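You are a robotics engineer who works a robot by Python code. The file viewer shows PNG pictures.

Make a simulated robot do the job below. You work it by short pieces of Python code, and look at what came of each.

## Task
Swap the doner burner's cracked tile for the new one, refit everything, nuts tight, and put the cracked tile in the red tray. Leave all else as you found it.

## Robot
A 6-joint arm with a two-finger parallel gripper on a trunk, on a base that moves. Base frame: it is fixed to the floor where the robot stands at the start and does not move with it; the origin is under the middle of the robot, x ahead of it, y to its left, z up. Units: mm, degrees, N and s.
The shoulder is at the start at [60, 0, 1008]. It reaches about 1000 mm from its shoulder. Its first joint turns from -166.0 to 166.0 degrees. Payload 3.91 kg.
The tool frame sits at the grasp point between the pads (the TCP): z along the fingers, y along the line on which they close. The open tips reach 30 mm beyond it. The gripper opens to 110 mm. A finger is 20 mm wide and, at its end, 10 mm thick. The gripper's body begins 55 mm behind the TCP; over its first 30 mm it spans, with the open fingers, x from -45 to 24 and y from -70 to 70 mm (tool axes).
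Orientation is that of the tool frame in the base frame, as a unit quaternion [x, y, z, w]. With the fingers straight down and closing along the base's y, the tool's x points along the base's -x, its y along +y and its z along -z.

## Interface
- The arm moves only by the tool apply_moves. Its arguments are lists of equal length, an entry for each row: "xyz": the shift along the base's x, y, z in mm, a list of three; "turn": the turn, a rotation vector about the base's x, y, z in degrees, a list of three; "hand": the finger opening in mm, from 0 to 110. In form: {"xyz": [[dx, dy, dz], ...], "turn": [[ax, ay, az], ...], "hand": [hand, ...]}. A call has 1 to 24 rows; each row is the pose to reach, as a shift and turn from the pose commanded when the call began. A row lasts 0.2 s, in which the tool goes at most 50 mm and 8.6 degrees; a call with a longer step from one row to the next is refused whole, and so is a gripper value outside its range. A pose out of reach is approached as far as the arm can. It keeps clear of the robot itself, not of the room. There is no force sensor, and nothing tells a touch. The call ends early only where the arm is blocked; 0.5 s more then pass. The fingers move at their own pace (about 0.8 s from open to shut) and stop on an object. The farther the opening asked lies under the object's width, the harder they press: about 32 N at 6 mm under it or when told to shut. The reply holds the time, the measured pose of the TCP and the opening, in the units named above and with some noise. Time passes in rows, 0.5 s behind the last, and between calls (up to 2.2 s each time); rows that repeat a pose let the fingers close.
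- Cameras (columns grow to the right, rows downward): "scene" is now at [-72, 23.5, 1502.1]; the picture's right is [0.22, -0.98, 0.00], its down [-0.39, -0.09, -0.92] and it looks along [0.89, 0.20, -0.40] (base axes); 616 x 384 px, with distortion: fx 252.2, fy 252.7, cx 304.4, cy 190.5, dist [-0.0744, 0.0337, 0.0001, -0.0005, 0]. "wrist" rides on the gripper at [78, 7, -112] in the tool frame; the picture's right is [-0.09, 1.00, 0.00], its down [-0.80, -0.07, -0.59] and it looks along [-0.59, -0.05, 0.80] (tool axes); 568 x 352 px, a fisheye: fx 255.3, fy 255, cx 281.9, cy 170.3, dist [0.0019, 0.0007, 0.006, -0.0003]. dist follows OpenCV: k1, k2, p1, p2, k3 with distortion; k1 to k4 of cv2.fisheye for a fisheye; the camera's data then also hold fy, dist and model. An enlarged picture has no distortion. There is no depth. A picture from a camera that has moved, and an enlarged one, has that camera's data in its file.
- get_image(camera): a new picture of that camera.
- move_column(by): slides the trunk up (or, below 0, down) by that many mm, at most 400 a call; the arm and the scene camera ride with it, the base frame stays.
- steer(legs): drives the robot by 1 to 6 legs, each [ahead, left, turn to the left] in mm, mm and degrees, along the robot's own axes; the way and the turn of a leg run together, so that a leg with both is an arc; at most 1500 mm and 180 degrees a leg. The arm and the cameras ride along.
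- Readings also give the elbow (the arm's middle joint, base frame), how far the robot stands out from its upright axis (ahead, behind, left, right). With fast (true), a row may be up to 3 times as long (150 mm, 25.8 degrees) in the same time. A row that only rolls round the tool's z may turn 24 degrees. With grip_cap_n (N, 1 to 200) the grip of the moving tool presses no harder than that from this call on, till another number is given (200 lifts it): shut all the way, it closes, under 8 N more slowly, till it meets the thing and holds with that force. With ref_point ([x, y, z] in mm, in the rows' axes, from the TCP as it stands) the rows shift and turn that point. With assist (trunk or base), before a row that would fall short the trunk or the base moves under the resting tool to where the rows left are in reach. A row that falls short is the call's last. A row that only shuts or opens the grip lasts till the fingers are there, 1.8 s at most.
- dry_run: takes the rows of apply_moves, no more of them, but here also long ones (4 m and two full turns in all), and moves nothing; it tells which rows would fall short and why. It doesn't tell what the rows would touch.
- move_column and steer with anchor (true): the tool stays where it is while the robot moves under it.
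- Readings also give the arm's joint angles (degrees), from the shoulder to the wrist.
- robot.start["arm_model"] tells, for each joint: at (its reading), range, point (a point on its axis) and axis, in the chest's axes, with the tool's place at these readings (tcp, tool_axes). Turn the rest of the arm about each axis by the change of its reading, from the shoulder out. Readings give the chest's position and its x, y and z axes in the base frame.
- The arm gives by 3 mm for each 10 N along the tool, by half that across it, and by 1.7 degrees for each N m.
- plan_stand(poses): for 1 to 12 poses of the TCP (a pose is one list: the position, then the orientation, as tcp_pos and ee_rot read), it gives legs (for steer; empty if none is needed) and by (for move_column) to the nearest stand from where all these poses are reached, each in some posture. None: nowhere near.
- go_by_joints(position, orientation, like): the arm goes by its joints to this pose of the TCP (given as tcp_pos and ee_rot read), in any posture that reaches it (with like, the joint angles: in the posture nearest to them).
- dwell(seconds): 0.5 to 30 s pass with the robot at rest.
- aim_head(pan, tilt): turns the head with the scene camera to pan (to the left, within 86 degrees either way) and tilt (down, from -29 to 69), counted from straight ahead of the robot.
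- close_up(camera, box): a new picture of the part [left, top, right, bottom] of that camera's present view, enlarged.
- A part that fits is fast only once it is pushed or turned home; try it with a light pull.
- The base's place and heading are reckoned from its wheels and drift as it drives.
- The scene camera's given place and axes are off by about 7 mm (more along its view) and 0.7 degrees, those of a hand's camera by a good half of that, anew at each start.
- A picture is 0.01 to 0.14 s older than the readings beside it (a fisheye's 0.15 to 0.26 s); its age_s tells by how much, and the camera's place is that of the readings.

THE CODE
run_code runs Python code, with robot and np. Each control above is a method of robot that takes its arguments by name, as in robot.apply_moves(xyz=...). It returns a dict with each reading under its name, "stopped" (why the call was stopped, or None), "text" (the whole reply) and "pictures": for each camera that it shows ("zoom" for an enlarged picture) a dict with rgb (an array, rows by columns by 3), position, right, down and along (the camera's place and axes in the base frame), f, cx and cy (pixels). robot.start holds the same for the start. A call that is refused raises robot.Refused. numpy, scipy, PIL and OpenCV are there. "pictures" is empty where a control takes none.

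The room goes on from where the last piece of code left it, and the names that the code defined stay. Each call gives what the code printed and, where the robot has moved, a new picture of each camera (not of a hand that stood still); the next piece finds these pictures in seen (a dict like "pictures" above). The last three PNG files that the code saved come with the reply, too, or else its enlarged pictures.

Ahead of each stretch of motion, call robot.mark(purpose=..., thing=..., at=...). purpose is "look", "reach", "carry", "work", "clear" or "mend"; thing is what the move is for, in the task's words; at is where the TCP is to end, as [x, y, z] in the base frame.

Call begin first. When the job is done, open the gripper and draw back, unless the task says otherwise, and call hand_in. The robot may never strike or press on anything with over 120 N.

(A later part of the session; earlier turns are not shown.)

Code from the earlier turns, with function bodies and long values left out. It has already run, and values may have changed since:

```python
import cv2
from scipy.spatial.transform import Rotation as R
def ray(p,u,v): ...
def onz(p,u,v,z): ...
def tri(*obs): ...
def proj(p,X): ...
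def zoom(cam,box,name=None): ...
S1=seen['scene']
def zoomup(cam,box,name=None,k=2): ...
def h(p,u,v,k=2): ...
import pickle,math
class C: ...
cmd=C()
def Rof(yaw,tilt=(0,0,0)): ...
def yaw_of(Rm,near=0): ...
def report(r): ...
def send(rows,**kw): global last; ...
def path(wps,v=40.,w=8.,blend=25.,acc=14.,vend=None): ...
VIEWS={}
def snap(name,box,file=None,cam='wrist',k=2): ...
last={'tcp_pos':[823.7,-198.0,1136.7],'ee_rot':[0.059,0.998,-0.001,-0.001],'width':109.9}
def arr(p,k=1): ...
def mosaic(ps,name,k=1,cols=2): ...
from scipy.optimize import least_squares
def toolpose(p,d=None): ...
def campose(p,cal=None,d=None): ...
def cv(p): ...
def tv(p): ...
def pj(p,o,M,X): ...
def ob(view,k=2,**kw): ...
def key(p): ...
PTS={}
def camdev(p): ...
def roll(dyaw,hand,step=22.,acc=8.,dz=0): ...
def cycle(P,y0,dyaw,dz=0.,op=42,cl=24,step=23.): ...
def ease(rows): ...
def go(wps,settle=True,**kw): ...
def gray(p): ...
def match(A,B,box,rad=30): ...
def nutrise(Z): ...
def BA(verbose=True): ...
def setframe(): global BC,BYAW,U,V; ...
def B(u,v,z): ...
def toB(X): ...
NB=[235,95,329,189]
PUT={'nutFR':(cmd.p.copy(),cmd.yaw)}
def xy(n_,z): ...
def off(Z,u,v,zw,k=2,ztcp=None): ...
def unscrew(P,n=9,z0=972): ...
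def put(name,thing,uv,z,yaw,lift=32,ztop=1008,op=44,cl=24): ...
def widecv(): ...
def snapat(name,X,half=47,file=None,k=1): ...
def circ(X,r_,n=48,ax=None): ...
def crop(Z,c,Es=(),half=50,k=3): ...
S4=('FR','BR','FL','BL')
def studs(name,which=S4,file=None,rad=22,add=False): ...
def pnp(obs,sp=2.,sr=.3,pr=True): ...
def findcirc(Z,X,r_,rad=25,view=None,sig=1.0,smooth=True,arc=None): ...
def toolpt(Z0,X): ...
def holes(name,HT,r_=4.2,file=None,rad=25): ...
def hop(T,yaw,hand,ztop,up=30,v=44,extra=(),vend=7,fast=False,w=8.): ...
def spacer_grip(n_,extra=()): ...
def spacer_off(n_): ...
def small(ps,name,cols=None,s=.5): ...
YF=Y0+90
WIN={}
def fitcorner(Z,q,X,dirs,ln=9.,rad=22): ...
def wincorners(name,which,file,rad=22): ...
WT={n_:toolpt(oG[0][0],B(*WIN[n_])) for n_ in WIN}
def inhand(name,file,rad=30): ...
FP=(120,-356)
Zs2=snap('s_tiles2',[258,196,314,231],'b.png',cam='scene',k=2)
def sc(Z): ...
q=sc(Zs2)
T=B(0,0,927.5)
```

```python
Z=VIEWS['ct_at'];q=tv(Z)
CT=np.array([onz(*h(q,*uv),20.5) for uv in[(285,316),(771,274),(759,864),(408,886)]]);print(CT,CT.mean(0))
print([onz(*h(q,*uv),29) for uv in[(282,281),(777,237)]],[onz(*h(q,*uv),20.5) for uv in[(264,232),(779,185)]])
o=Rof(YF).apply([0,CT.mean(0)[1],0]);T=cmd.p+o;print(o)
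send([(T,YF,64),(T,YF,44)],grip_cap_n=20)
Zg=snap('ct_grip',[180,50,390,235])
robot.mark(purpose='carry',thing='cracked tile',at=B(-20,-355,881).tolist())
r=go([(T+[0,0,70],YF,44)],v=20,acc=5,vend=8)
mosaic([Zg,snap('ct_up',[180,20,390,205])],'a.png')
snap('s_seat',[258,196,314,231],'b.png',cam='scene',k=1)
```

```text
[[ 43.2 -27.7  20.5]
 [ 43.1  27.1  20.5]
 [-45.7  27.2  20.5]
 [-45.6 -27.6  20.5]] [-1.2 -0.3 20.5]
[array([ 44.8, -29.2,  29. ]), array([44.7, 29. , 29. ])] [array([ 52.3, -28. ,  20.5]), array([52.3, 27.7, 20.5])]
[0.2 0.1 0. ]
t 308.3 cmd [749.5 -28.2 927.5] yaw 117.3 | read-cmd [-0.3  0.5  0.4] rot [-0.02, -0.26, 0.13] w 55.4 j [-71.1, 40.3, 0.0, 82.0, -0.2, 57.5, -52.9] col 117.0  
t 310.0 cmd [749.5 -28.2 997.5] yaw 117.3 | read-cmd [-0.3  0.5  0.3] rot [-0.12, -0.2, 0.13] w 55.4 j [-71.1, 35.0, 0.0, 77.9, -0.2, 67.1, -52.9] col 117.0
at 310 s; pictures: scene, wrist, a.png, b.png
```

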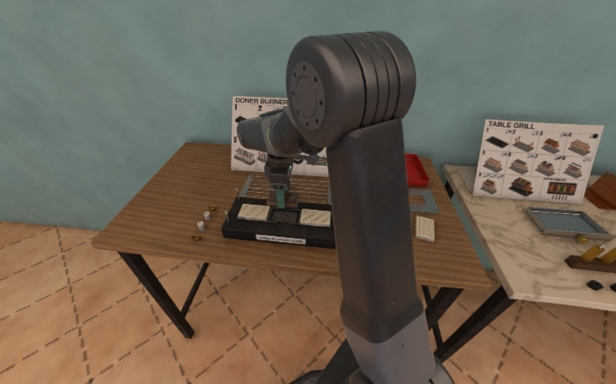

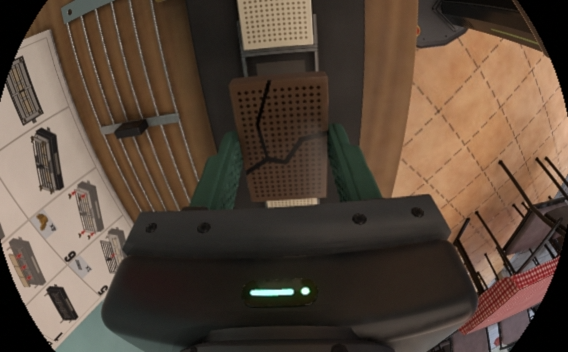

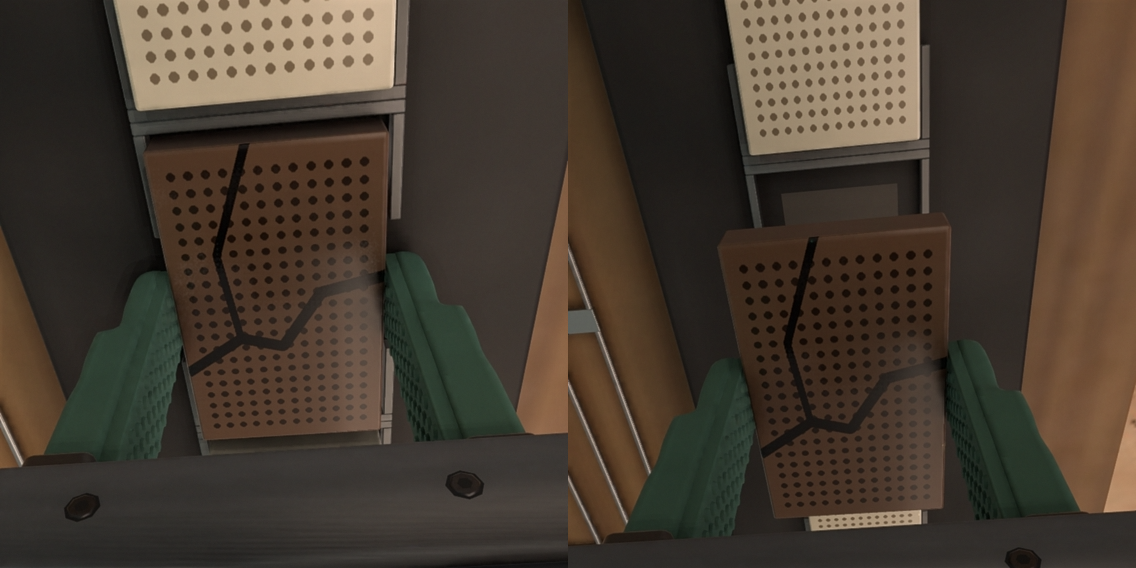

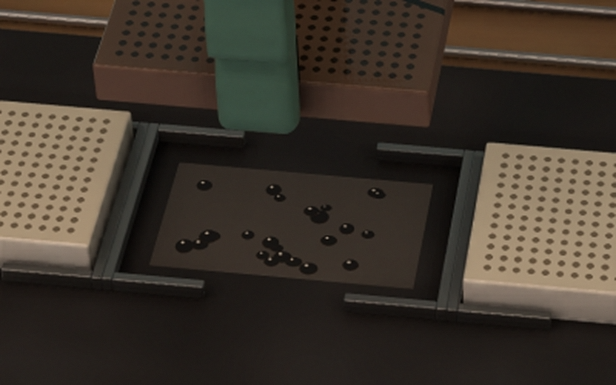

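```python
YT=13.8;CP=(-20,-352)
rows=path([(B(-5,-120,1010),YF-30,44),(B(*CP,1005),YT,44),(B(*CP,881.2),YT,44)],v=40,w=12,acc=12,vend=6,blend=25)
send(ease(rows),fast=True)
PUT['cracked']=(cmd.p.copy(),cmd.yaw)
Za=snap('ct_set',[180,50,390,235])
robot.mark(purpose='clear',thing='cracked tile',at=(cmd.p+[0,0,40]).tolist())
send([(cmd.p,YT,72)])
Zb=snap('ct_left',[180,50,390,235]);small([Za,Zb],'b.png')
Z=snapat('nt_side',B(37,-456,860),half=80,file='a.png',k=2)
```

```text
t 313.7 cmd [ 893.3 -350.2  881.2] yaw 13.8 | read-cmd [-0.3 -2.1  1.5] rot [-0.23, -0.03, 0.09] w 55.4 j [-30.4, 37.5, 0.0, 98.0, -0.2, 44.5, 9.9] col 117.0  
t 315.2 cmd [ 893.3 -350.2  881.2] yaw 13.8 | read-cmd [ 0.  -0.4 -0.5] rot [-0.23, -0.03, 0.09] w 72.4 j [-30.6, 37.7, 0.0, 98.2, -0.2, 44.3, 10.1] col 117.0
at 315 s; pictures: scene, wrist, b.png, a.png
```

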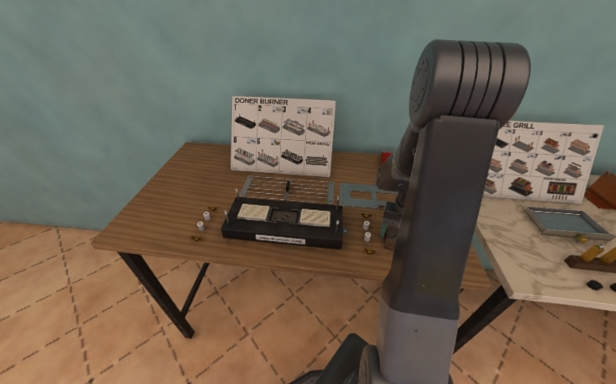

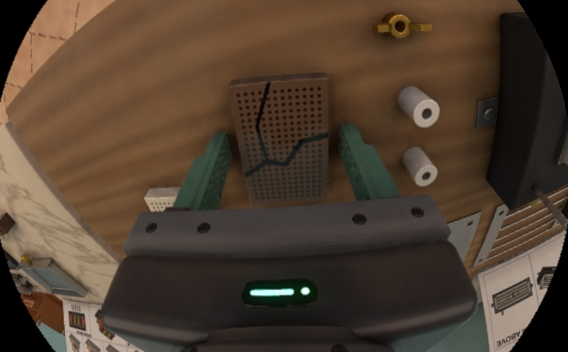

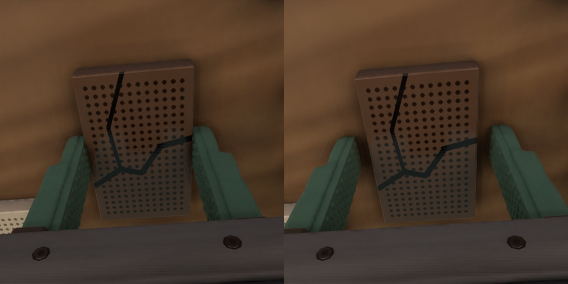

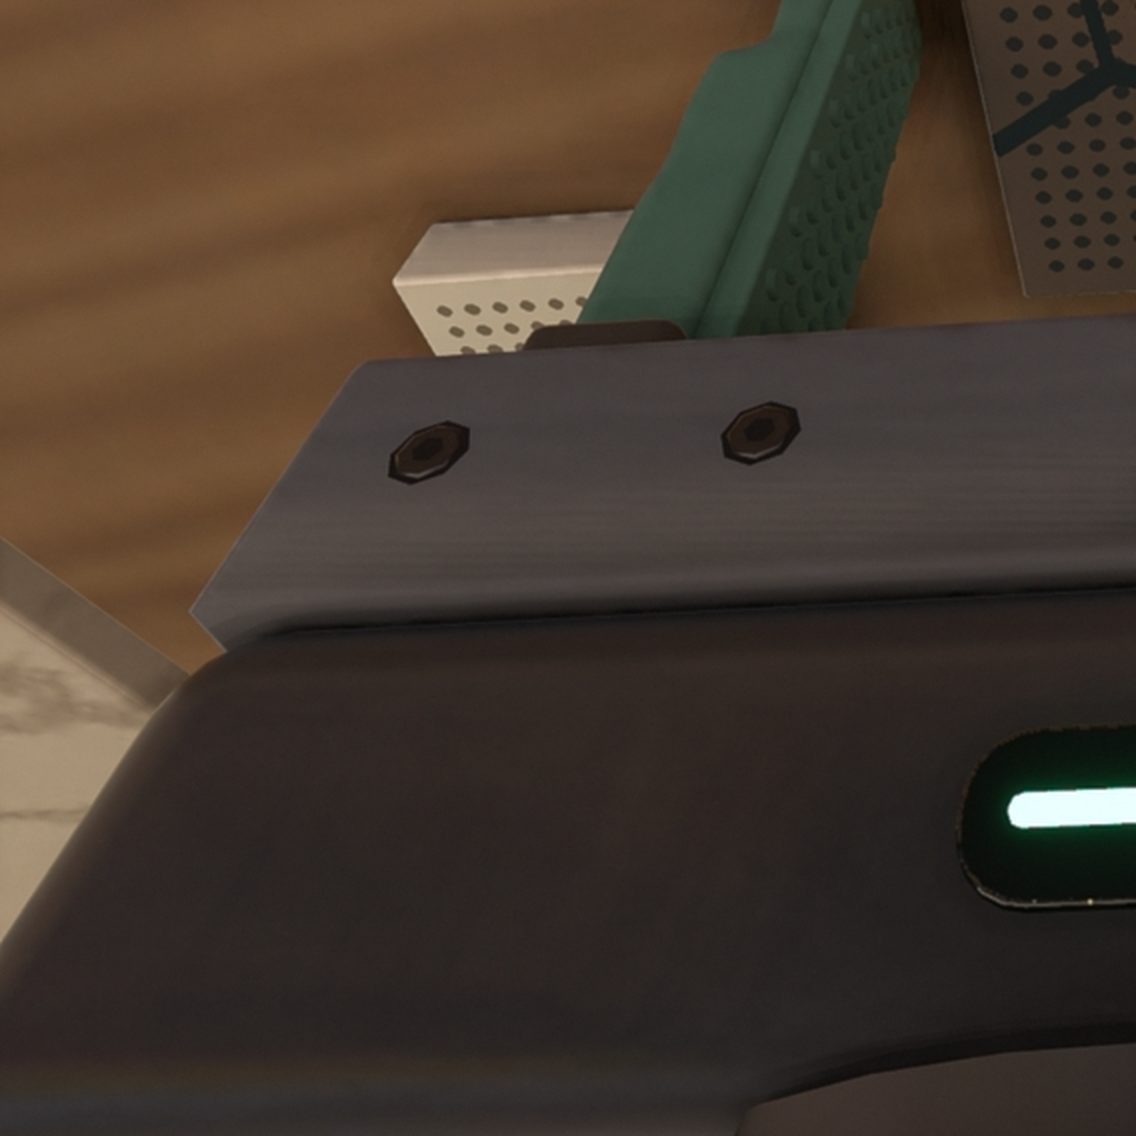

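```python
Zt=cv(VIEWS['newtile']);N4=np.array([onz(*h(Zt,*uv),860.5) for uv in[(322,360),(666,398),(814,770),(526,744)]]);print([toB(x) for x in N4])
q=cv(VIEWS['nt_side']);a,b=onz(*h(q,393,283),860.5),onz(*h(q,603,267),860.5);print(toB(a),toB(b))
e=(N4[2]+N4[3]-N4[0]-N4[1]);YN=math.degrees(math.atan2(e[1],e[0]));print(YN,math.degrees(math.atan2(*(b-a)[[1,0]]))-90)
cN=N4.mean(0)+(a-N4[0])*.8;T=np.r_[cN[:2],881.2];print(toB(T))
robot.mark(purpose='reach',thing='new tile',at=T.tolist())
r=send(ease(hop(T,YN,74,925,vend=6)))
Z=snap('nt_at',[180,50,390,235],'a.png',k=1)
def tilecorners(Z,zt,c0=(0,0),file=None,rad=14):
    q=tv(Z);out=[];cs=[]
    for sx,sy in((1,-1),(1,1),(-1,1),(-1,-1)):
        X=np.array([c0[0]+44.4*sx,c0[1]+27.4*sy,zt]);c,E=fitcorner(Z,q,X,[np.array([-sx,0,0.]),np.array([0,-sy,0.])],ln=14,rad=rad);out.append(onz(q,*c,zt));cs.append(crop(Z,c,[E,c],half=25,k=4))
    if file: mosaic(cs,file,cols=4)
    out=np.array(out);e=out[0]+out[1]-out[2]-out[3];print(out.round(1).tolist(),'centre',out.mean(0),'ang %.2f'%math.degrees(math.atan2(e[1],e[0])));return out
NT=tilecorners(Z,20.5,file='b.png')
```

```text
[array([ -12.8, -474.7,  860.5]), array([   0.3, -420.7,  860.5]), array([  86.6, -442.1,  860.5]), array([  73.9, -495.8,  860.5])]
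[ -12.1 -474.6  860.5] [  -5.3 -444.6  860.5]
13.604843832463368 14.573529743676062
[  37.5 -458.2  881.2]
t 317.4 cmd [ 993.2 -418.1  881.2] yaw 13.6 | read-cmd [-1.5 -1.  -0.8] rot [-0.21, -0.14, -0.17] w 73.9 j [-19.2, 45.1, 0.0, 82.7, -0.2, 52.0, -0.8] col 117.0  
[[44.6, -27.4, 20.5], [45.1, 28.3, 20.5], [-44.5, 29.1, 20.5], [-44.8, -26.6, 20.5]] centre [ 0.1  0.8 20.5] ang -0.50
at 317 s; pictures: scene, wrist, a.png, b.png
```

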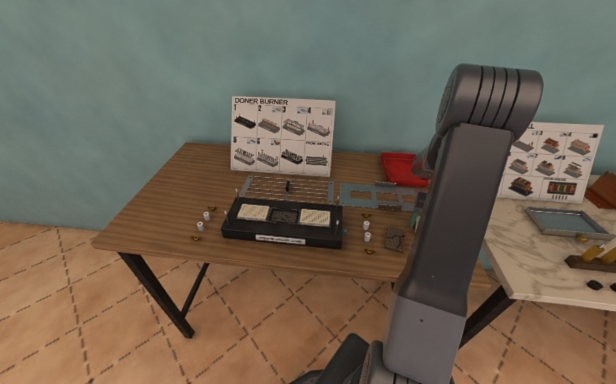

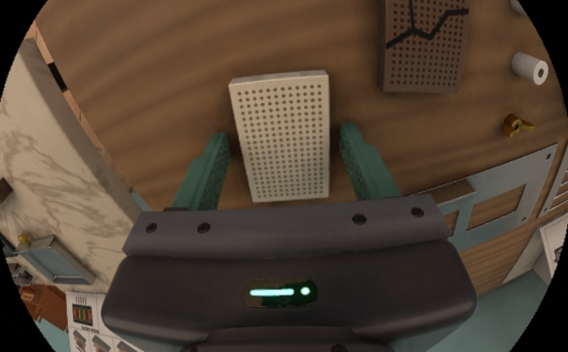

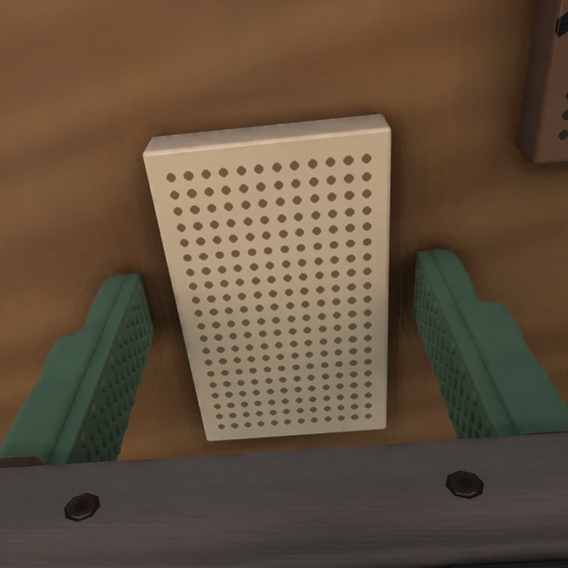

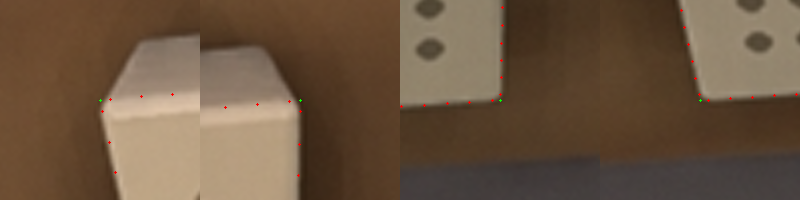

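```python
send([(cmd.p,YN,44)])
robot.mark(purpose='carry',thing='new tile',at=B(0,0,927.3).tolist())
p=cmd.p.copy()
rows=path([(p+[0,0,45],YN,44),(B(25,-370,1010),YN+25,44),(B(0,0,1012),YF,44),(B(0,0,944),YF,44)],v=40,w=12,acc=11,vend=6,blend=28)
send(ease(rows),fast=True)
Z=snap('nt_over',[180,30,390,215],'a.png',k=2)
NT=tilecorners(Z,20.5)
```

```text
t 318.6 cmd [ 993.2 -418.1  881.2] yaw 13.6 | read-cmd [-1.7 -0.9 -0.3] rot [-0.25, 0.2, -0.17] w 55.5 j [-19.2, 45.2, 0.0, 82.6, -0.3, 52.3, -0.7] col 117.0  
t 323.2 cmd [749.2 -28.4 944. ] yaw 117.3 | read-cmd [-0.6  0.3  0.2] rot [-0.31, -0.08, -0.02] w 55.5 j [-71.2, 39.1, 0.0, 81.0, -0.1, 60.0, -52.9] col 117.0  
[[47.4, -28.5, 20.5], [47.6, 27.7, 20.5], [-50.8, 28.4, 20.5], [-51.1, -27.8, 20.5]] centre [-1.7 -0.  20.5] ang -0.40
at 323 s; pictures: scene, wrist, a.png
```

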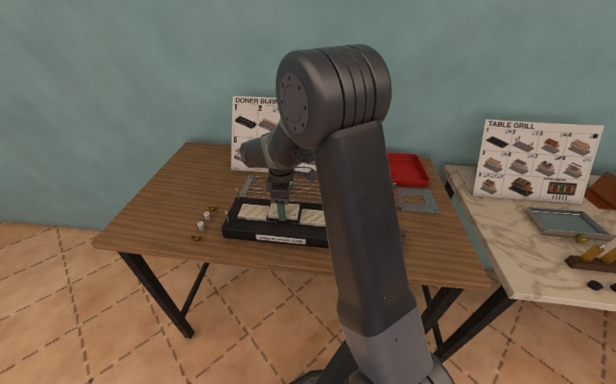

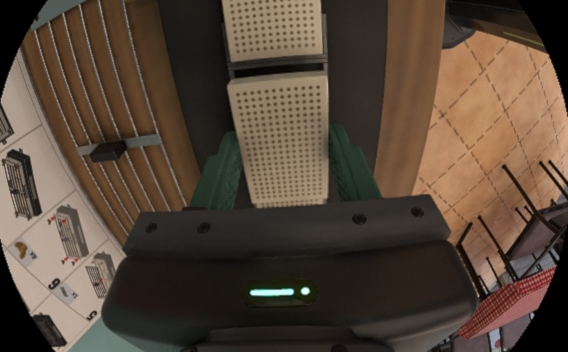

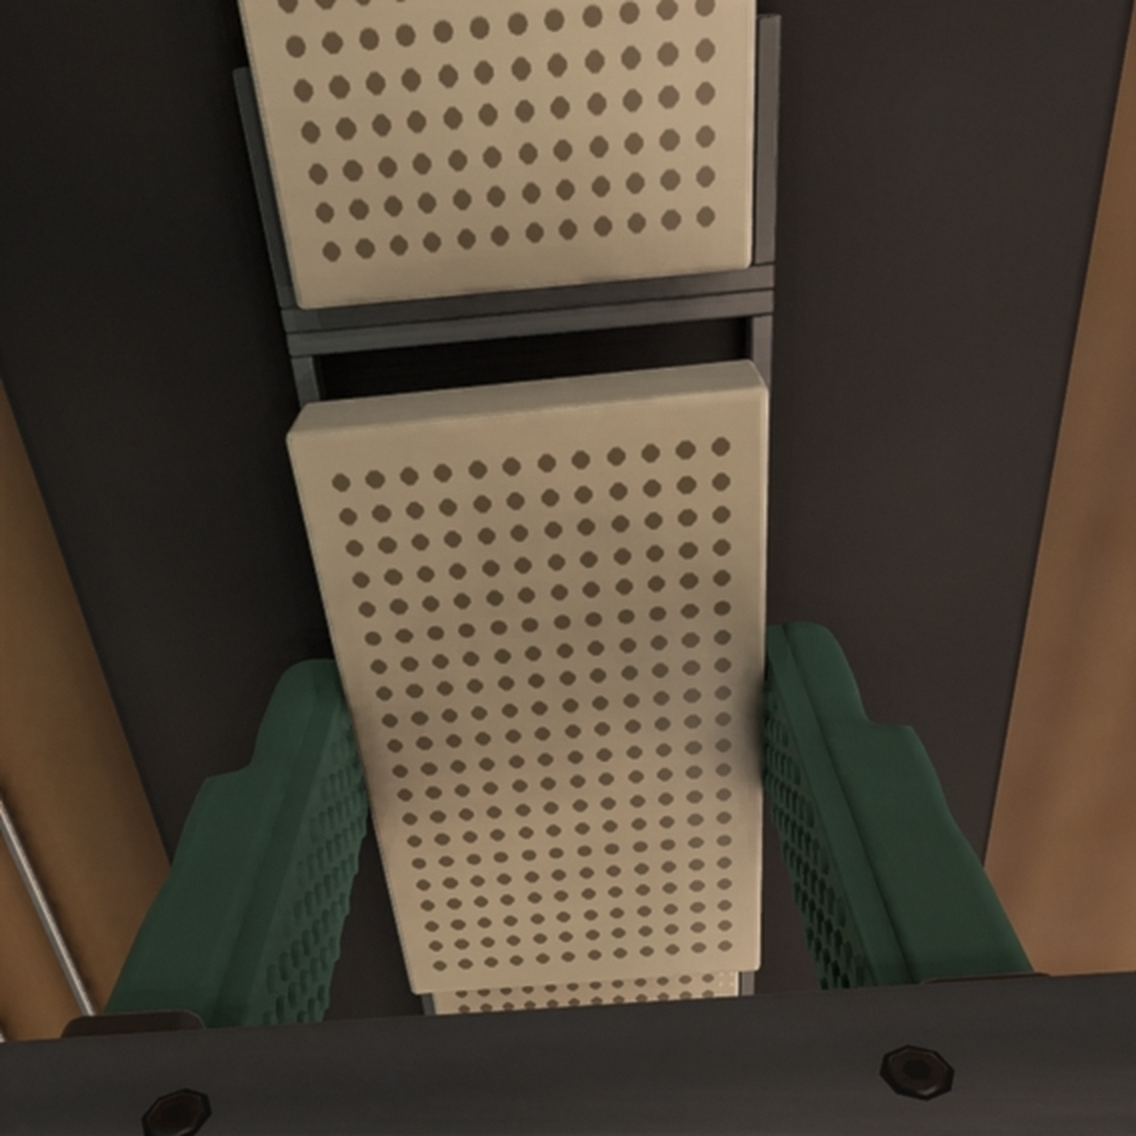

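```python
q=tv(VIEWS['nt_over'])
Tn=np.array([onz(*h(q,*uv),20.3) for uv in[(286,438),(767,392),(760,969),(414,993)]]);print(Tn,Tn.mean(0))
Pk=np.array([onz(*h(q,*uv),45.7) for uv in[(311,356),(752,317)]]);Nb=np.array([onz(*h(q,*uv),37.2) for uv in[(298,309),(751,266)]]);print(Pk,Nb)
# the old tile's centre lay 45.95 behind the rim and 53.5 behind the neighbour's edge
seat=np.array([((Pk[:,0].mean()-45.95)+(Nb[:,0].mean()-53.5))/2,(Pk[:,1].mean()+Nb[:,1].mean())/2,0])
o=seat-np.r_[Tn.mean(0)[:2],0];print('offset tool',o)
assert np.abs(o).max()<2.5
T=cmd.p+Rof(YF).apply(o);T[2]=926.6
r=go([(np.r_[T[:2],938],YF,44),(T,YF,44)],v=6,acc=4,vend=3,blend=3)
Z=snap('nt_in',[180,50,390,235],'a.png',k=1);snap('s_seat2',[258,196,314,231],'b.png',cam='scene',k=1)
```

```text
[[ 43.6 -28.4  20.3]
 [ 44.   27.4  20.3]
 [-45.2  28.4  20.3]
 [-45.7 -27.3  20.3]] [-0.8  0.  20.3]
[[ 46.7 -29.1  45.7]
 [ 46.4  29.2  45.7]] [[ 54.1 -27.7  37.2]
 [ 54.1  27.8  37.2]]
offset tool [1.4 0.  0. ]
t 324.9 cmd [749.9 -29.7 926.6] yaw 117.3 | read-cmd [0.3 0.4 1.4] rot [-0.26, 0.02, -0.02] w 55.5 j [-71.0, 40.4, 0.0, 82.0, -0.1, 57.7, -53.0] col 117.0
at 325 s; pictures: scene, wrist, a.png, b.png
```

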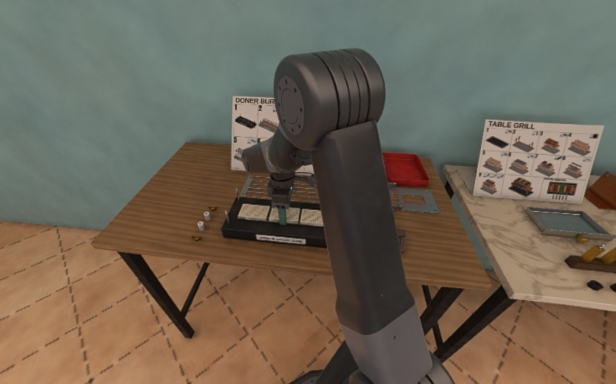

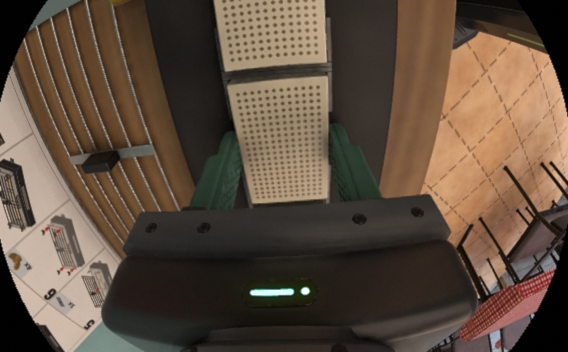

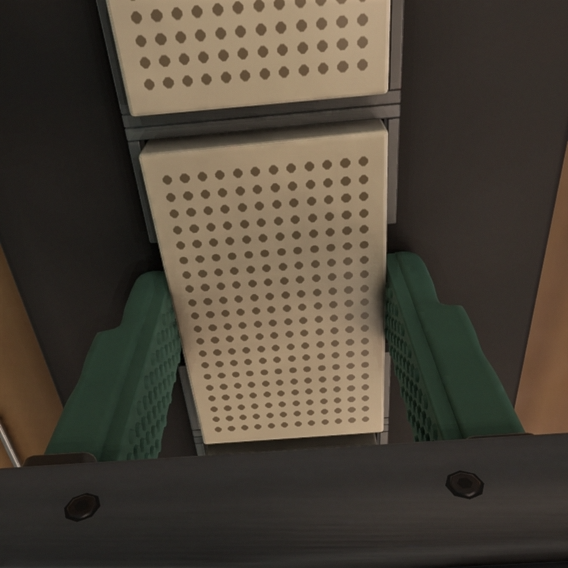

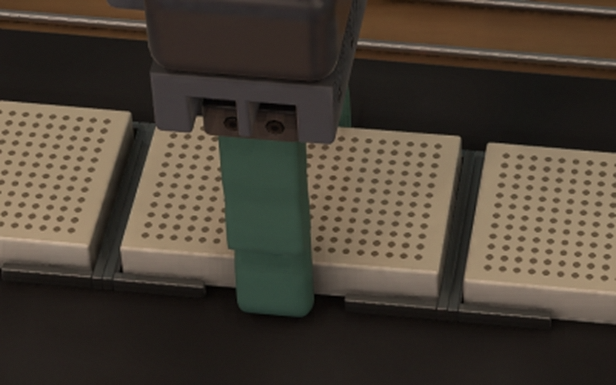

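```python
robot.mark(purpose='clear',thing='new tile',at=(cmd.p+[0,0,60]).tolist())
send([(cmd.p,YF,70)])
Z=snap('nt_left',[180,50,390,235]);Zs=snap('s_seat3',[258,196,314,231],'b.png',cam='scene',k=1)
def dots(Z,box,dark=18):
    g=gray(Z);m=(cv2.GaussianBlur(g,(0,0),9)-cv2.GaussianBlur(g,(0,0),1))>dark*cv2.GaussianBlur(g,(0,0),9)/150
    n,lab,st,ce=cv2.connectedComponentsWithStats(m.astype(np.uint8));l,t,r_,b=box
    return np.array([c for c,s_ in zip(ce[1:],st[1:]) if 12<s_[4]<160 and .55<s_[2]/s_[3]<1.9 and s_[4]>.55*s_[2]*s_[3] and l<c[0]<r_ and t<c[1]<b])
from scipy.spatial import cKDTree
def pitch(Z,box,zt=20.5):
    D=np.array([onz(tv(Z),*c,zt) for c in dots(Z,box)]);d=D[:,None]-D[None];m=(np.abs(d[...,0])<1)&(d[...,1]>20)&(d[...,1]<23.5);return len(D),np.median(d[...,1][m])/5
for nm,box in(('neighbour',(120,0,390,100)),('near',(150,150,385,260)),('far',(190,330,385,436))):
    n,pp=pitch(Z,box);print(nm,n,round(pp,4))
arr(Z).save('a.png')
```

```text
t 325.7 cmd [749.9 -29.7 926.6] yaw 117.3 | read-cmd [-1.4  0.6  0.2] rot [-0.26, 0.02, -0.02] w 70.4 j [-71.0, 40.4, 0.0, 82.1, -0.1, 57.6, -53.0] col 117.0  
neighbour 48 4.0916
near 70 4.0957
far 106 4.0972
at 326 s; pictures: scene, wrist, b.png, a.png
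```

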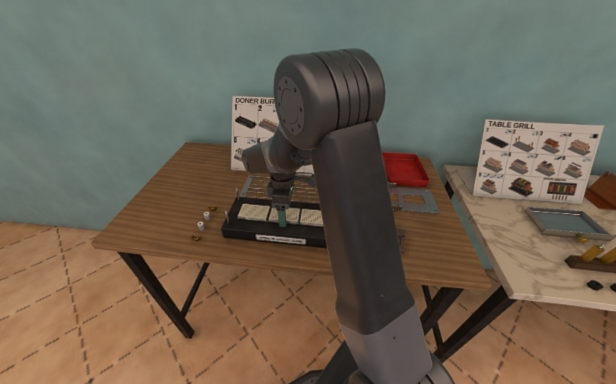

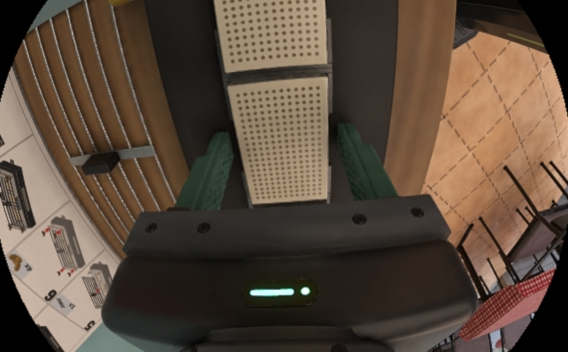

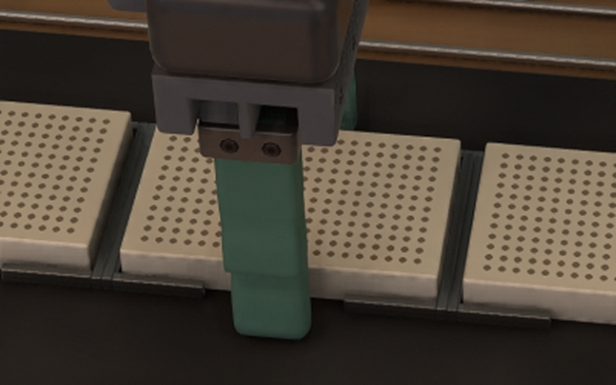

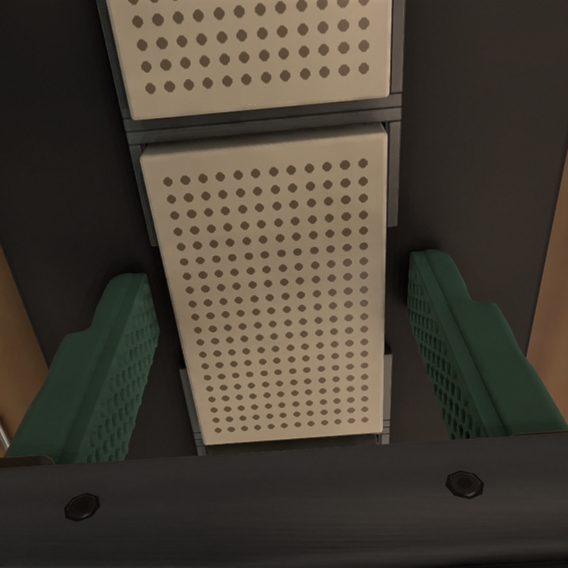

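```python
T=PUT['frame'][0]+[0,0,0.2]
robot.mark(purpose='reach',thing='tile frame',at=T.tolist())
p=cmd.p.copy()
rows=path([(np.r_[p[:2],1005],YF,70),(np.r_[T[:2],1010],YF,22),(T,YF,22)],v=44,acc=12,vend=6,blend=20)
send(ease(rows),grip_cap_n=200)
e=inhand('fre',"c.png")
```

```text
t 329.7 cmd [1019.4 -289.4  882.8] yaw 117.3 | read-cmd [-0.7 -0.1  0.2] rot [-0.2, 0.12, 0.23] w 22.3 j [-31.1, 50.1, 0.0, 71.9, -0.2, 58.1, -93.0] col 117.0  
in hand: shift [ 0.53 -1.02  0.23] turn [ 0.27 -0.04  0.27] res [-0.04  0.06 -0.71 -0.34  0.39 -0.04  0.32 -0.05  0.56  0.36]
at 330 s; pictures: scene, wrist, c.png
```

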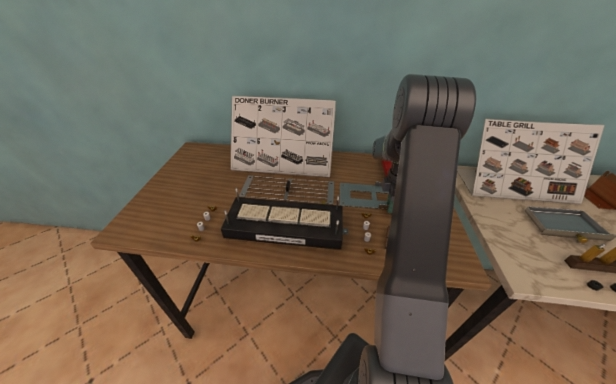

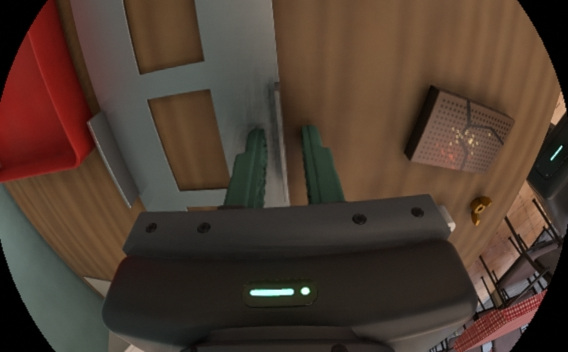

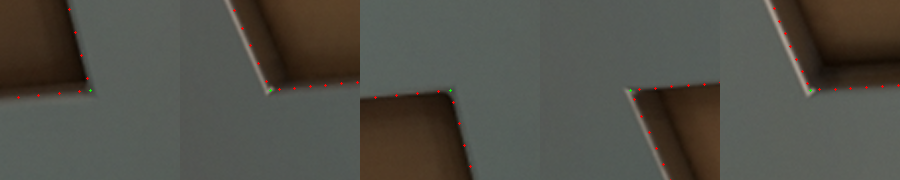

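```python
send([(cmd.p,YF,0)])
robot.mark(purpose='carry',thing='tile frame',at=B(-65,0,941).tolist())
p=cmd.p.copy();T=B(-64.7,0,990.5)
rows=path([(np.r_[p[:2],1012],YF,0),(np.r_[T[:2],1012],YF,0),(T,YF,0)],v=34,acc=7,vend=5,blend=20)
send(ease(rows))
eF=inhand('fhov',"c.png")
Zl=snap('s_fl',[208,176,264,226],cam='scene');Zr=snap('s_fr',[300,184,356,234],cam='scene');mosaic([Zl,Zr],'a.png',k=2,cols=1)
```

```text
t 331.1 cmd [1019.4 -289.4  882.8] yaw 117.3 | read-cmd [-0.6 -0.5  0.2] rot [-0.16, -0.04, -0.02] w 2.7 j [-31.1, 50.0, 0.0, 72.0, -0.2, 57.9, -92.8] col 117.0  
t 335.7 cmd [691.8 -58.1 990.5] yaw 117.3 | read-cmd [-3.1  0.   2. ] rot [-0.02, -0.26, -0.02] w 2.7 j [-76.2, 29.0, 0.0, 88.5, -0.2, 62.3, -47.8] col 117.0  
in hand: shift [-0.92  0.07 -0.03] turn [-3.25  0.77  0.5 ] res [  0.63  12.47  -0.76  -0.86  -8.84 -29.49   1.44   0.42   0.19   0.3 ]
at 336 s; pictures: scene, wrist, c.png, a.png
```

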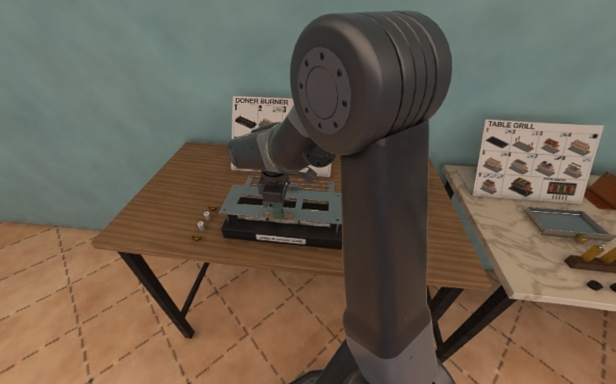

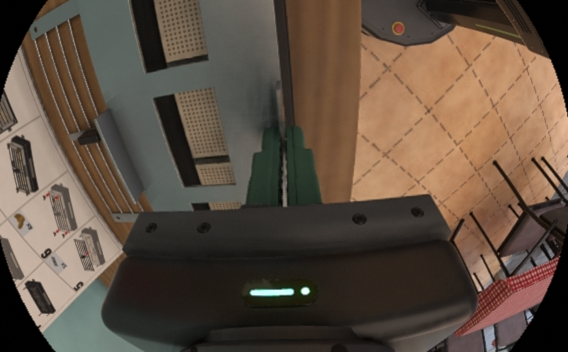

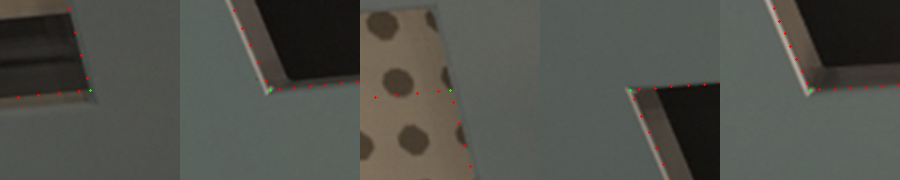

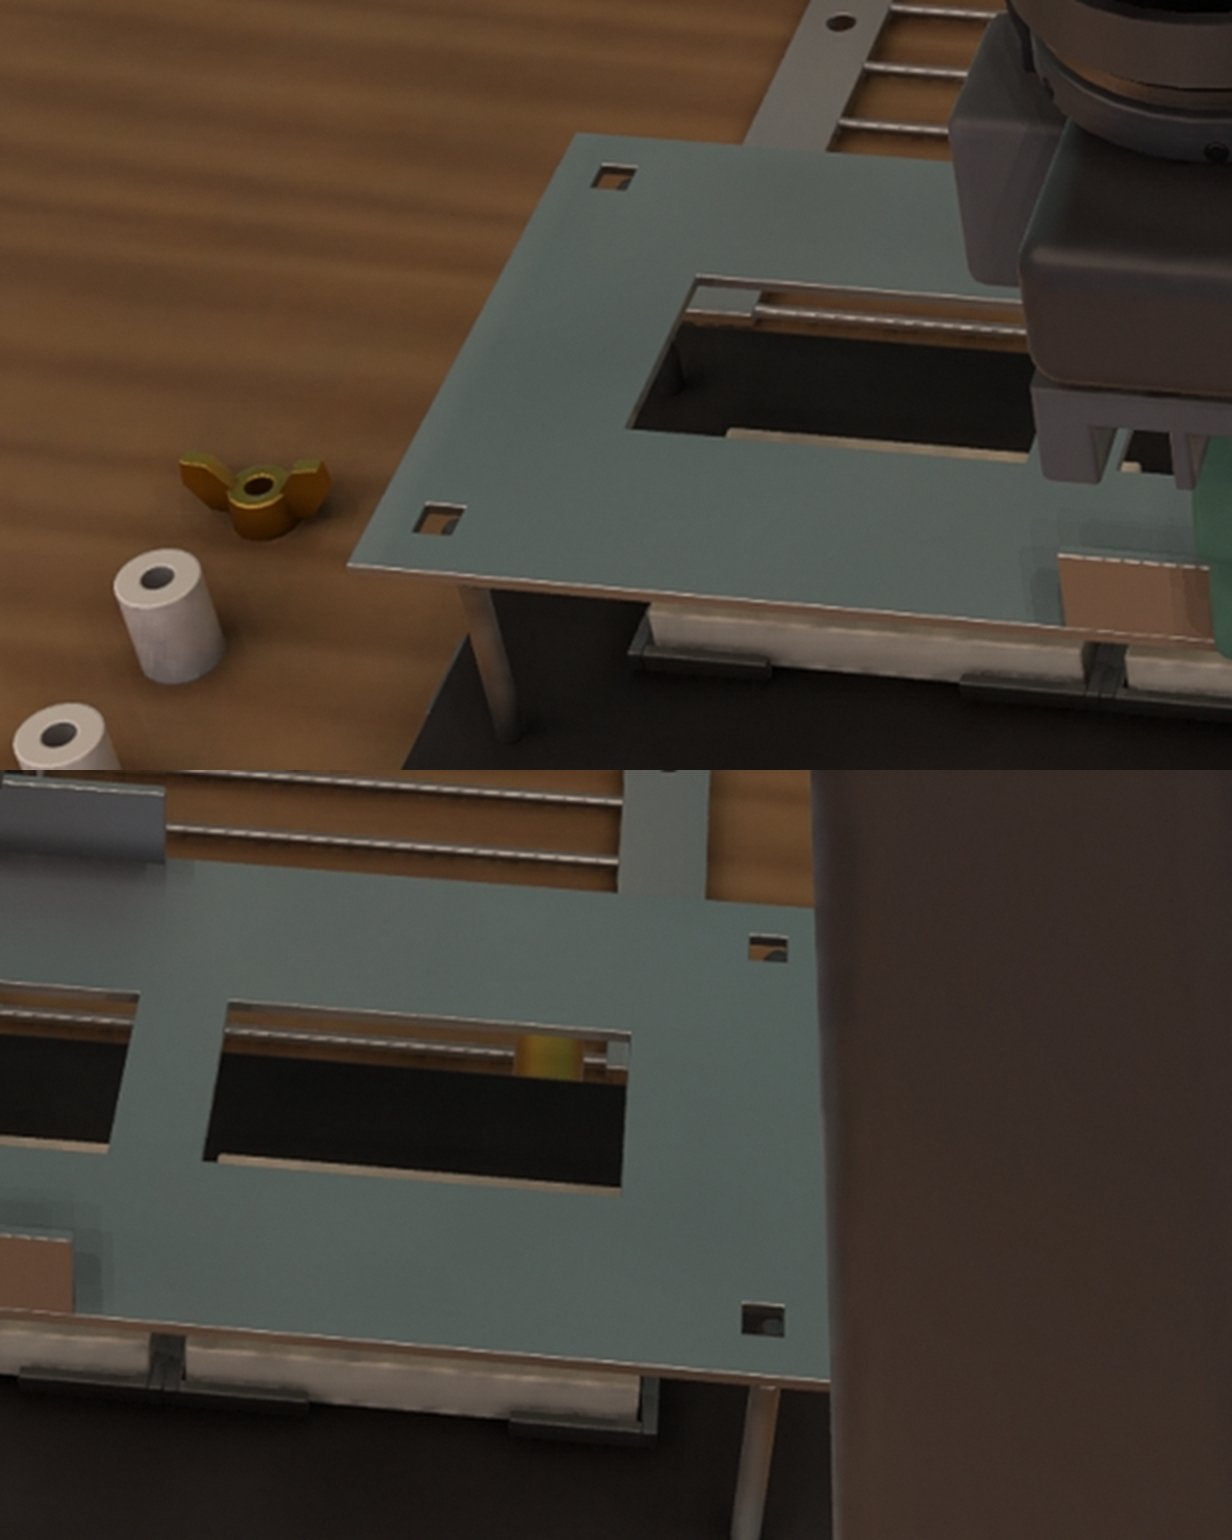

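```python
Zw=snap('fhov_w',[130,30,300,215],'a.png',k=2)
cs=[crop(Zl,np.array(c),half=20,k=7) for c in((220,260),(307,89))]+[crop(Zr,np.array(c),half=20,k=7) for c in((381,275),(384,89))]
mosaic(cs,'b.png',cols=4)
for Z,ns in((Zl,('FL','BL')),(Zr,('FR','BR'))): print([(n_,proj(sc(Z),PTS[n_])[0].round(1).tolist()) for n_ in ns])
print(proj(tv(Zw),[WT[n_] for n_ in('3FL','3BL','2FR','2BR','2FL','2BL','1FR','1BR')])*2+.5)
```

```text
[('FL', [225.9, 262.9]), ('BL', [313.0, 91.7])]
[('FR', [384.6, 277.4]), ('BR', [387.3, 92.5])]
[[ 590.8  305.3]
 [ 186.   343.6]
 [ 632.3  464.7]
 [ 254.5  497.4]
 [ 766.3  980.3]
 [ 477.2  997.8]
 [ 787.2 1060.9]
 [ 512.2 1076.4]]
at 336 s; pictures: a.png, b.png
```

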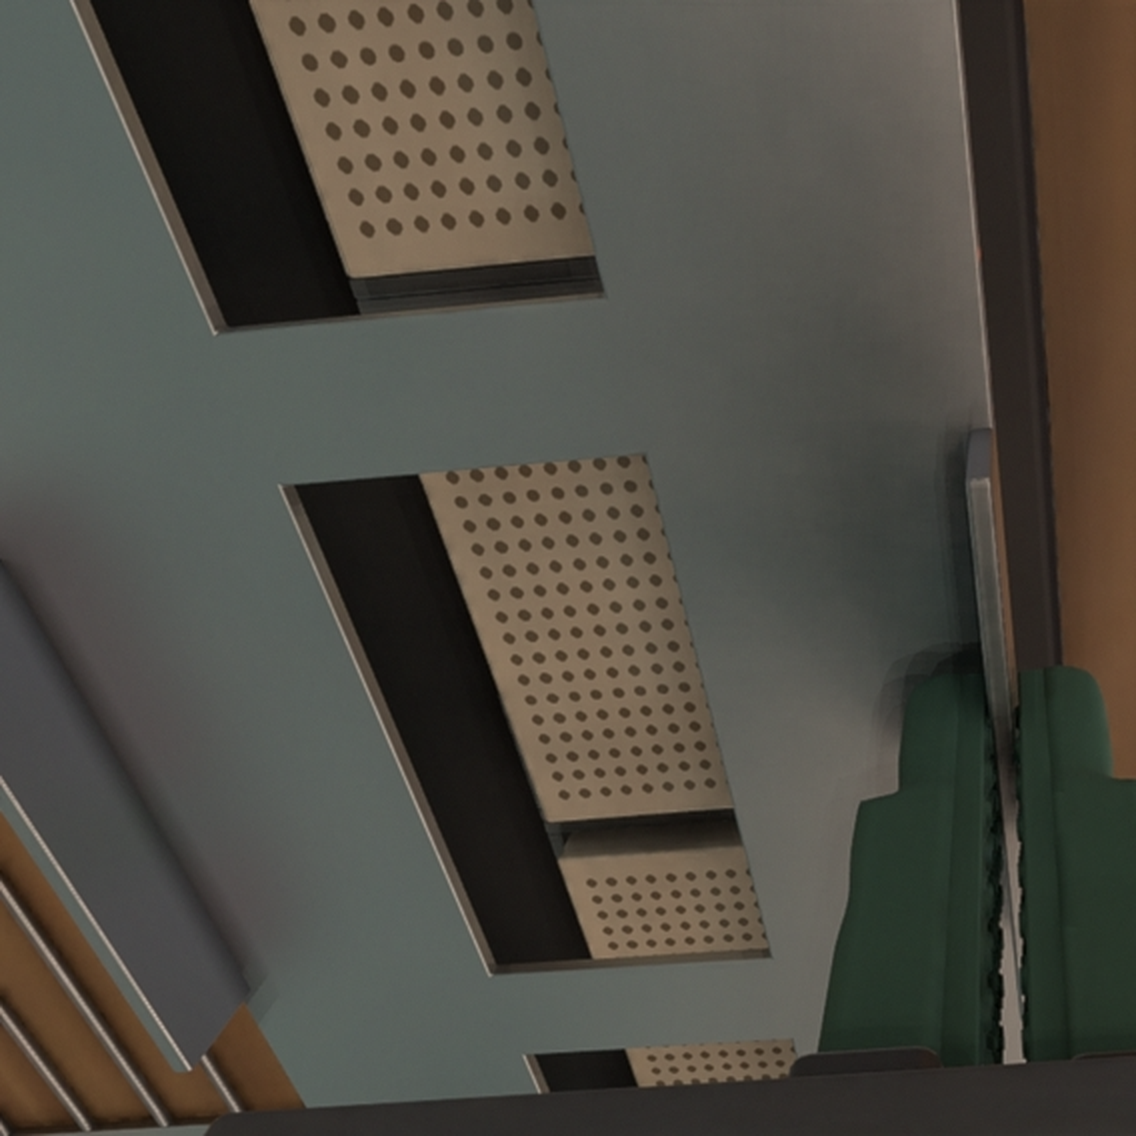

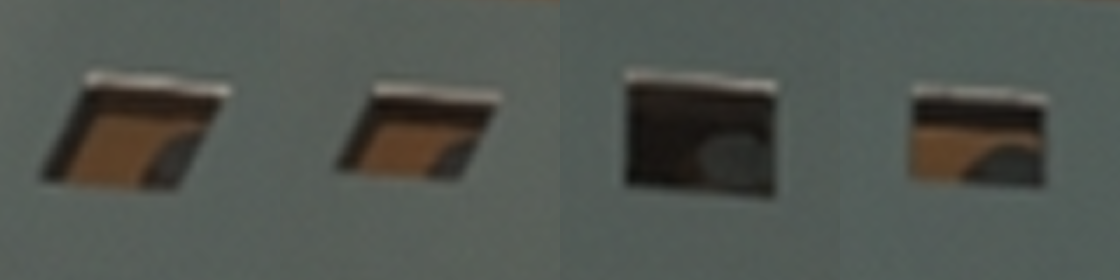

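```python
FM={k_:v_-[0,0,908.9] for k_,v_ in WIN.items()};FM['tabB']=np.array([64.3,40,18.]);FM['tabF']=np.array([-65,-40,18.])
SU=dict(FR=(-52.2,-165.15),BR=(52.2,-165.15),FL=(-52.2,165.15),BL=(52.2,165.15))
for n_,(a,b) in SU.items(): FM['h'+n_]=np.array([a,b,0.])
MB=np.stack([U,V,[0,0,1.]],1)
def framefit(Zw,wobs,fixed,sobs,sstud,z0):
    dr=np.r_[last['tcp_pos']-cmd.p,(R.from_quat(last['ee_rot'])*Rof(cmd.yaw,cmd.tilt).inv()).as_rotvec(degrees=True)]
    def FW(x,X): return BC+MB@(R.from_rotvec(x[9:12],degrees=True).apply(X)+x[6:9]+[0,0,z0])
    def res(x):
        o,M=campose(Zw,None,x[:6]);out=[]
        for n_,uv in wobs.items(): out+=list((pj(Zw,o,M,FW(x,FM[n_]))-(np.array(uv)-.5)/2)/.8)
        for X,uv in fixed: out+=list((pj(Zw,o,M,B(*X))-(np.array(uv)-.5)/2)/1.)
        for Z,n_,uv in sobs: out+=list((proj(sc(Z),FW(x,FM['h'+n_]))[0]+x[12:14]-uv)/.35)
        for Z,n_,uv,s_ in sstud: out+=list((proj(sc(Z),PTS[n_])[0]+x[12:14]-uv)/s_)
        return np.r_[out,(x[:6]-dr*.6)/[1.2,1.2,1,.25,.25,.25],x[12:14]/2]
    so=least_squares(res,np.zeros(14),loss='soft_l1',f_scale=2);x=so.x;sd=np.sqrt(np.diag(np.linalg.inv(so.jac.T@so.jac)))
    with np.printoptions(precision=2,linewidth=200):
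        print('tool dev uvz',MB.T@x[:3],MB.T@x[3:6]);print('frame',x[6:9]+[0,0,z0],'rot',x[9:12],'sd',sd[6:12],'scene',x[12:14]);print('res',so.fun.round(1))
        for n_ in S4: print(n_,'hole-stud (u,v), underside over the tip',toB(FW(x,FM['h'+n_]))-toB(PTS[n_])-[0,0,2.2])
    return x
def cen(o,off,P,k=7): return np.array(o)+(np.mean(P,0)-[off,0])/k
sobs=[(Zl,'FL',cen((200,240),0,[(88,75),(233,89),(178,190),(38,182)])),(Zl,'BL',cen((287,69),280,[(375,85),(503,93),(462,181),(333,171)])),(Zr,'FR',cen((361,255),560,[(626,70),(777,83),(775,198),(625,187)])),(Zr,'BR',cen((364,69),840,[(912,87),(1047,96),(1045,188),(910,180)]))]
sstud=[(Zr,'FR',np.array([386,277.6]),.4),(Zr,'BR',np.array([388.3,93.6]),1.),(Zl,'FL',np.array([227.9,263.6]),1.2),(Zl,'BL',np.array([315.6,93]),1.5)]
wobs={'3FL':(606,297),'3BL':(215,334),'2FR':(646,453),'2BR':(280,485),'2FL':(771,959),'2BL':(490,976),'1FR':(795,1039),'1BR':(524,1055),'tabB':(189,1071),'tabF':(978,480)}
x=framefit(Zw,wobs,[((27.6,-53.4,906.7),(349,278)),((27.6,53.4,906.7),(561,857))],sobs,sstud,957)
```

```text
tool dev uvz [-1.34  1.05  1.47] [ 0.15 -0.4   0.08]
frame [ -1.29   2.17 954.66] rot [0.12 0.09 0.1 ] sd [0.25 0.15 0.28 0.07 0.1  0.07] scene [1.51 0.33]
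res [ 0.   1.2 -0.3  1.3 -0.6  0.3 -0.8  0.3  0.8 -0.2  0.   0.2 -1.6 -0.3 -0.3 -0.4 -0.2 -1.6  2.5 -3.5  0.7 -0.4 -0.   2.8 -1.  -0.1  0.2  0.2  0.1 -0.1  0.3  0.2  0.4  0.4  0.5 -0.8 -0.4 -0.3 -0.7
 -0.6  0.1  0.3  0.3  1.3 -0.5  0.4  0.8  0.2]
FR hole-stud (u,v), underside over the tip [-1.03  2.06  0.52]
BR hole-stud (u,v), underside over the tip [-0.99  2.26  0.6 ]
FL hole-stud (u,v), underside over the tip [-1.59  2.09  1.3 ]
BL hole-stud (u,v), underside over the tip [-1.57  2.27  1.06]
at 336 s; pictures: none, as the robot has not moved
```

```python
Zg=snap('s_tab2',[250,190,306,230],'a.png',cam='scene',k=1)
Zn=snap('tab_now',NB)
mosaic([Zn,VIEWS['tab_at']],'b.png')
print(last['text'])
q=sc(Zg);print(proj(q,[B(-66,-40,954.7),B(-66,-40,972.7),B(-76,-10,962),B(-76,10,962)])+[1.5,.3])
```

```text
time: 335.7
tcp_pos: [688.7, -58.1, 992.5]
ee_rot: [0.854, -0.52, 0.002, -0.001]
width: 2.7
joint angles: [-76.2, 29.0, 0.0, 88.5, -0.2, 62.3, -47.8]
elbow: [524.1, -312.3, 1408.8]
joints allow a turn about the tool's z of: [220.0, -120.0]
trunk travel left (down, up): [-423.0, 117.0]
robot x, y, heading: [398.5, -461.1, -6.6]
stands out: [294.0, 280.0, 500.0, 280.0]
chest position: [406.2, -459.8, 1008.5]
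chest axes: [[0.9931, -0.1169, 0.0001], [0.1169, 0.9931, -0.0015], [0.0, 0.0015, 1.0]]
head pan, tilt: [39.9, 40.0]
[[458.8 279.5]
 [457.5 236. ]
 [350.2 277.9]
 [282.  271.9]]
at 336 s; pictures: a.png, b.png
```

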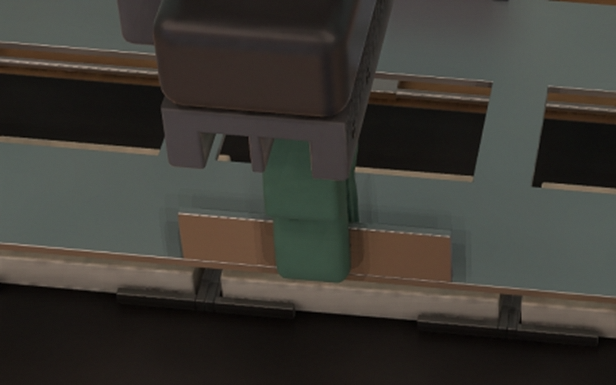

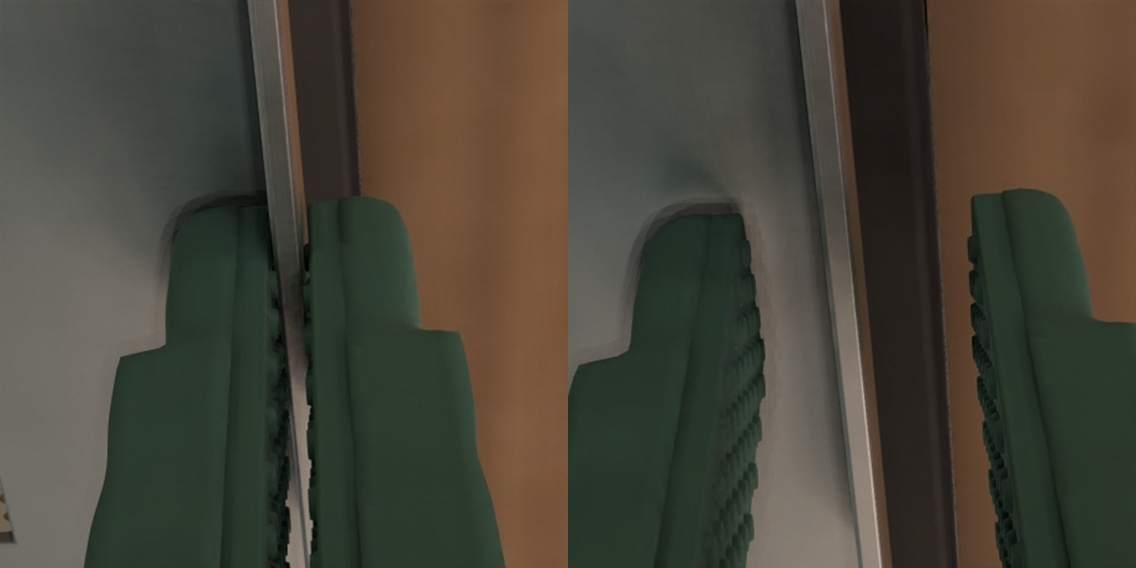

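```python
T=cmd.p+U*1.4-V*2.3
r=send([(T,YF,0),(T+[0,0,-1],YF,0),(T+[0,0,-4],YF,0),(T+[0,0,-7.5],YF,0),(T+[0,0,-9],YF,0)])
Zl=snap('s_fl',[208,176,264,226],cam='scene');Zr=snap('s_fr',[300,184,356,234],cam='scene')
mosaic([crop(Zl,np.array(c),half=30,k=4) for c in((226,268),(312,96))]+[crop(Zr,np.array(c),half=30,k=4) for c in((385,282),(387,96))],'b.png',cols=4)
```

```text
t 337.1 cmd [694.1 -59.5 981.5] yaw 117.3 | read-cmd [-2.  -1.8 -0.2] rot [-0.04, 0.16, 0.13] w 2.7 j [-75.7, 29.9, 0.0, 89.1, 0.1, 61.0, -48.5] col 117.0
at 337 s; pictures: scene, wrist, b.png
```

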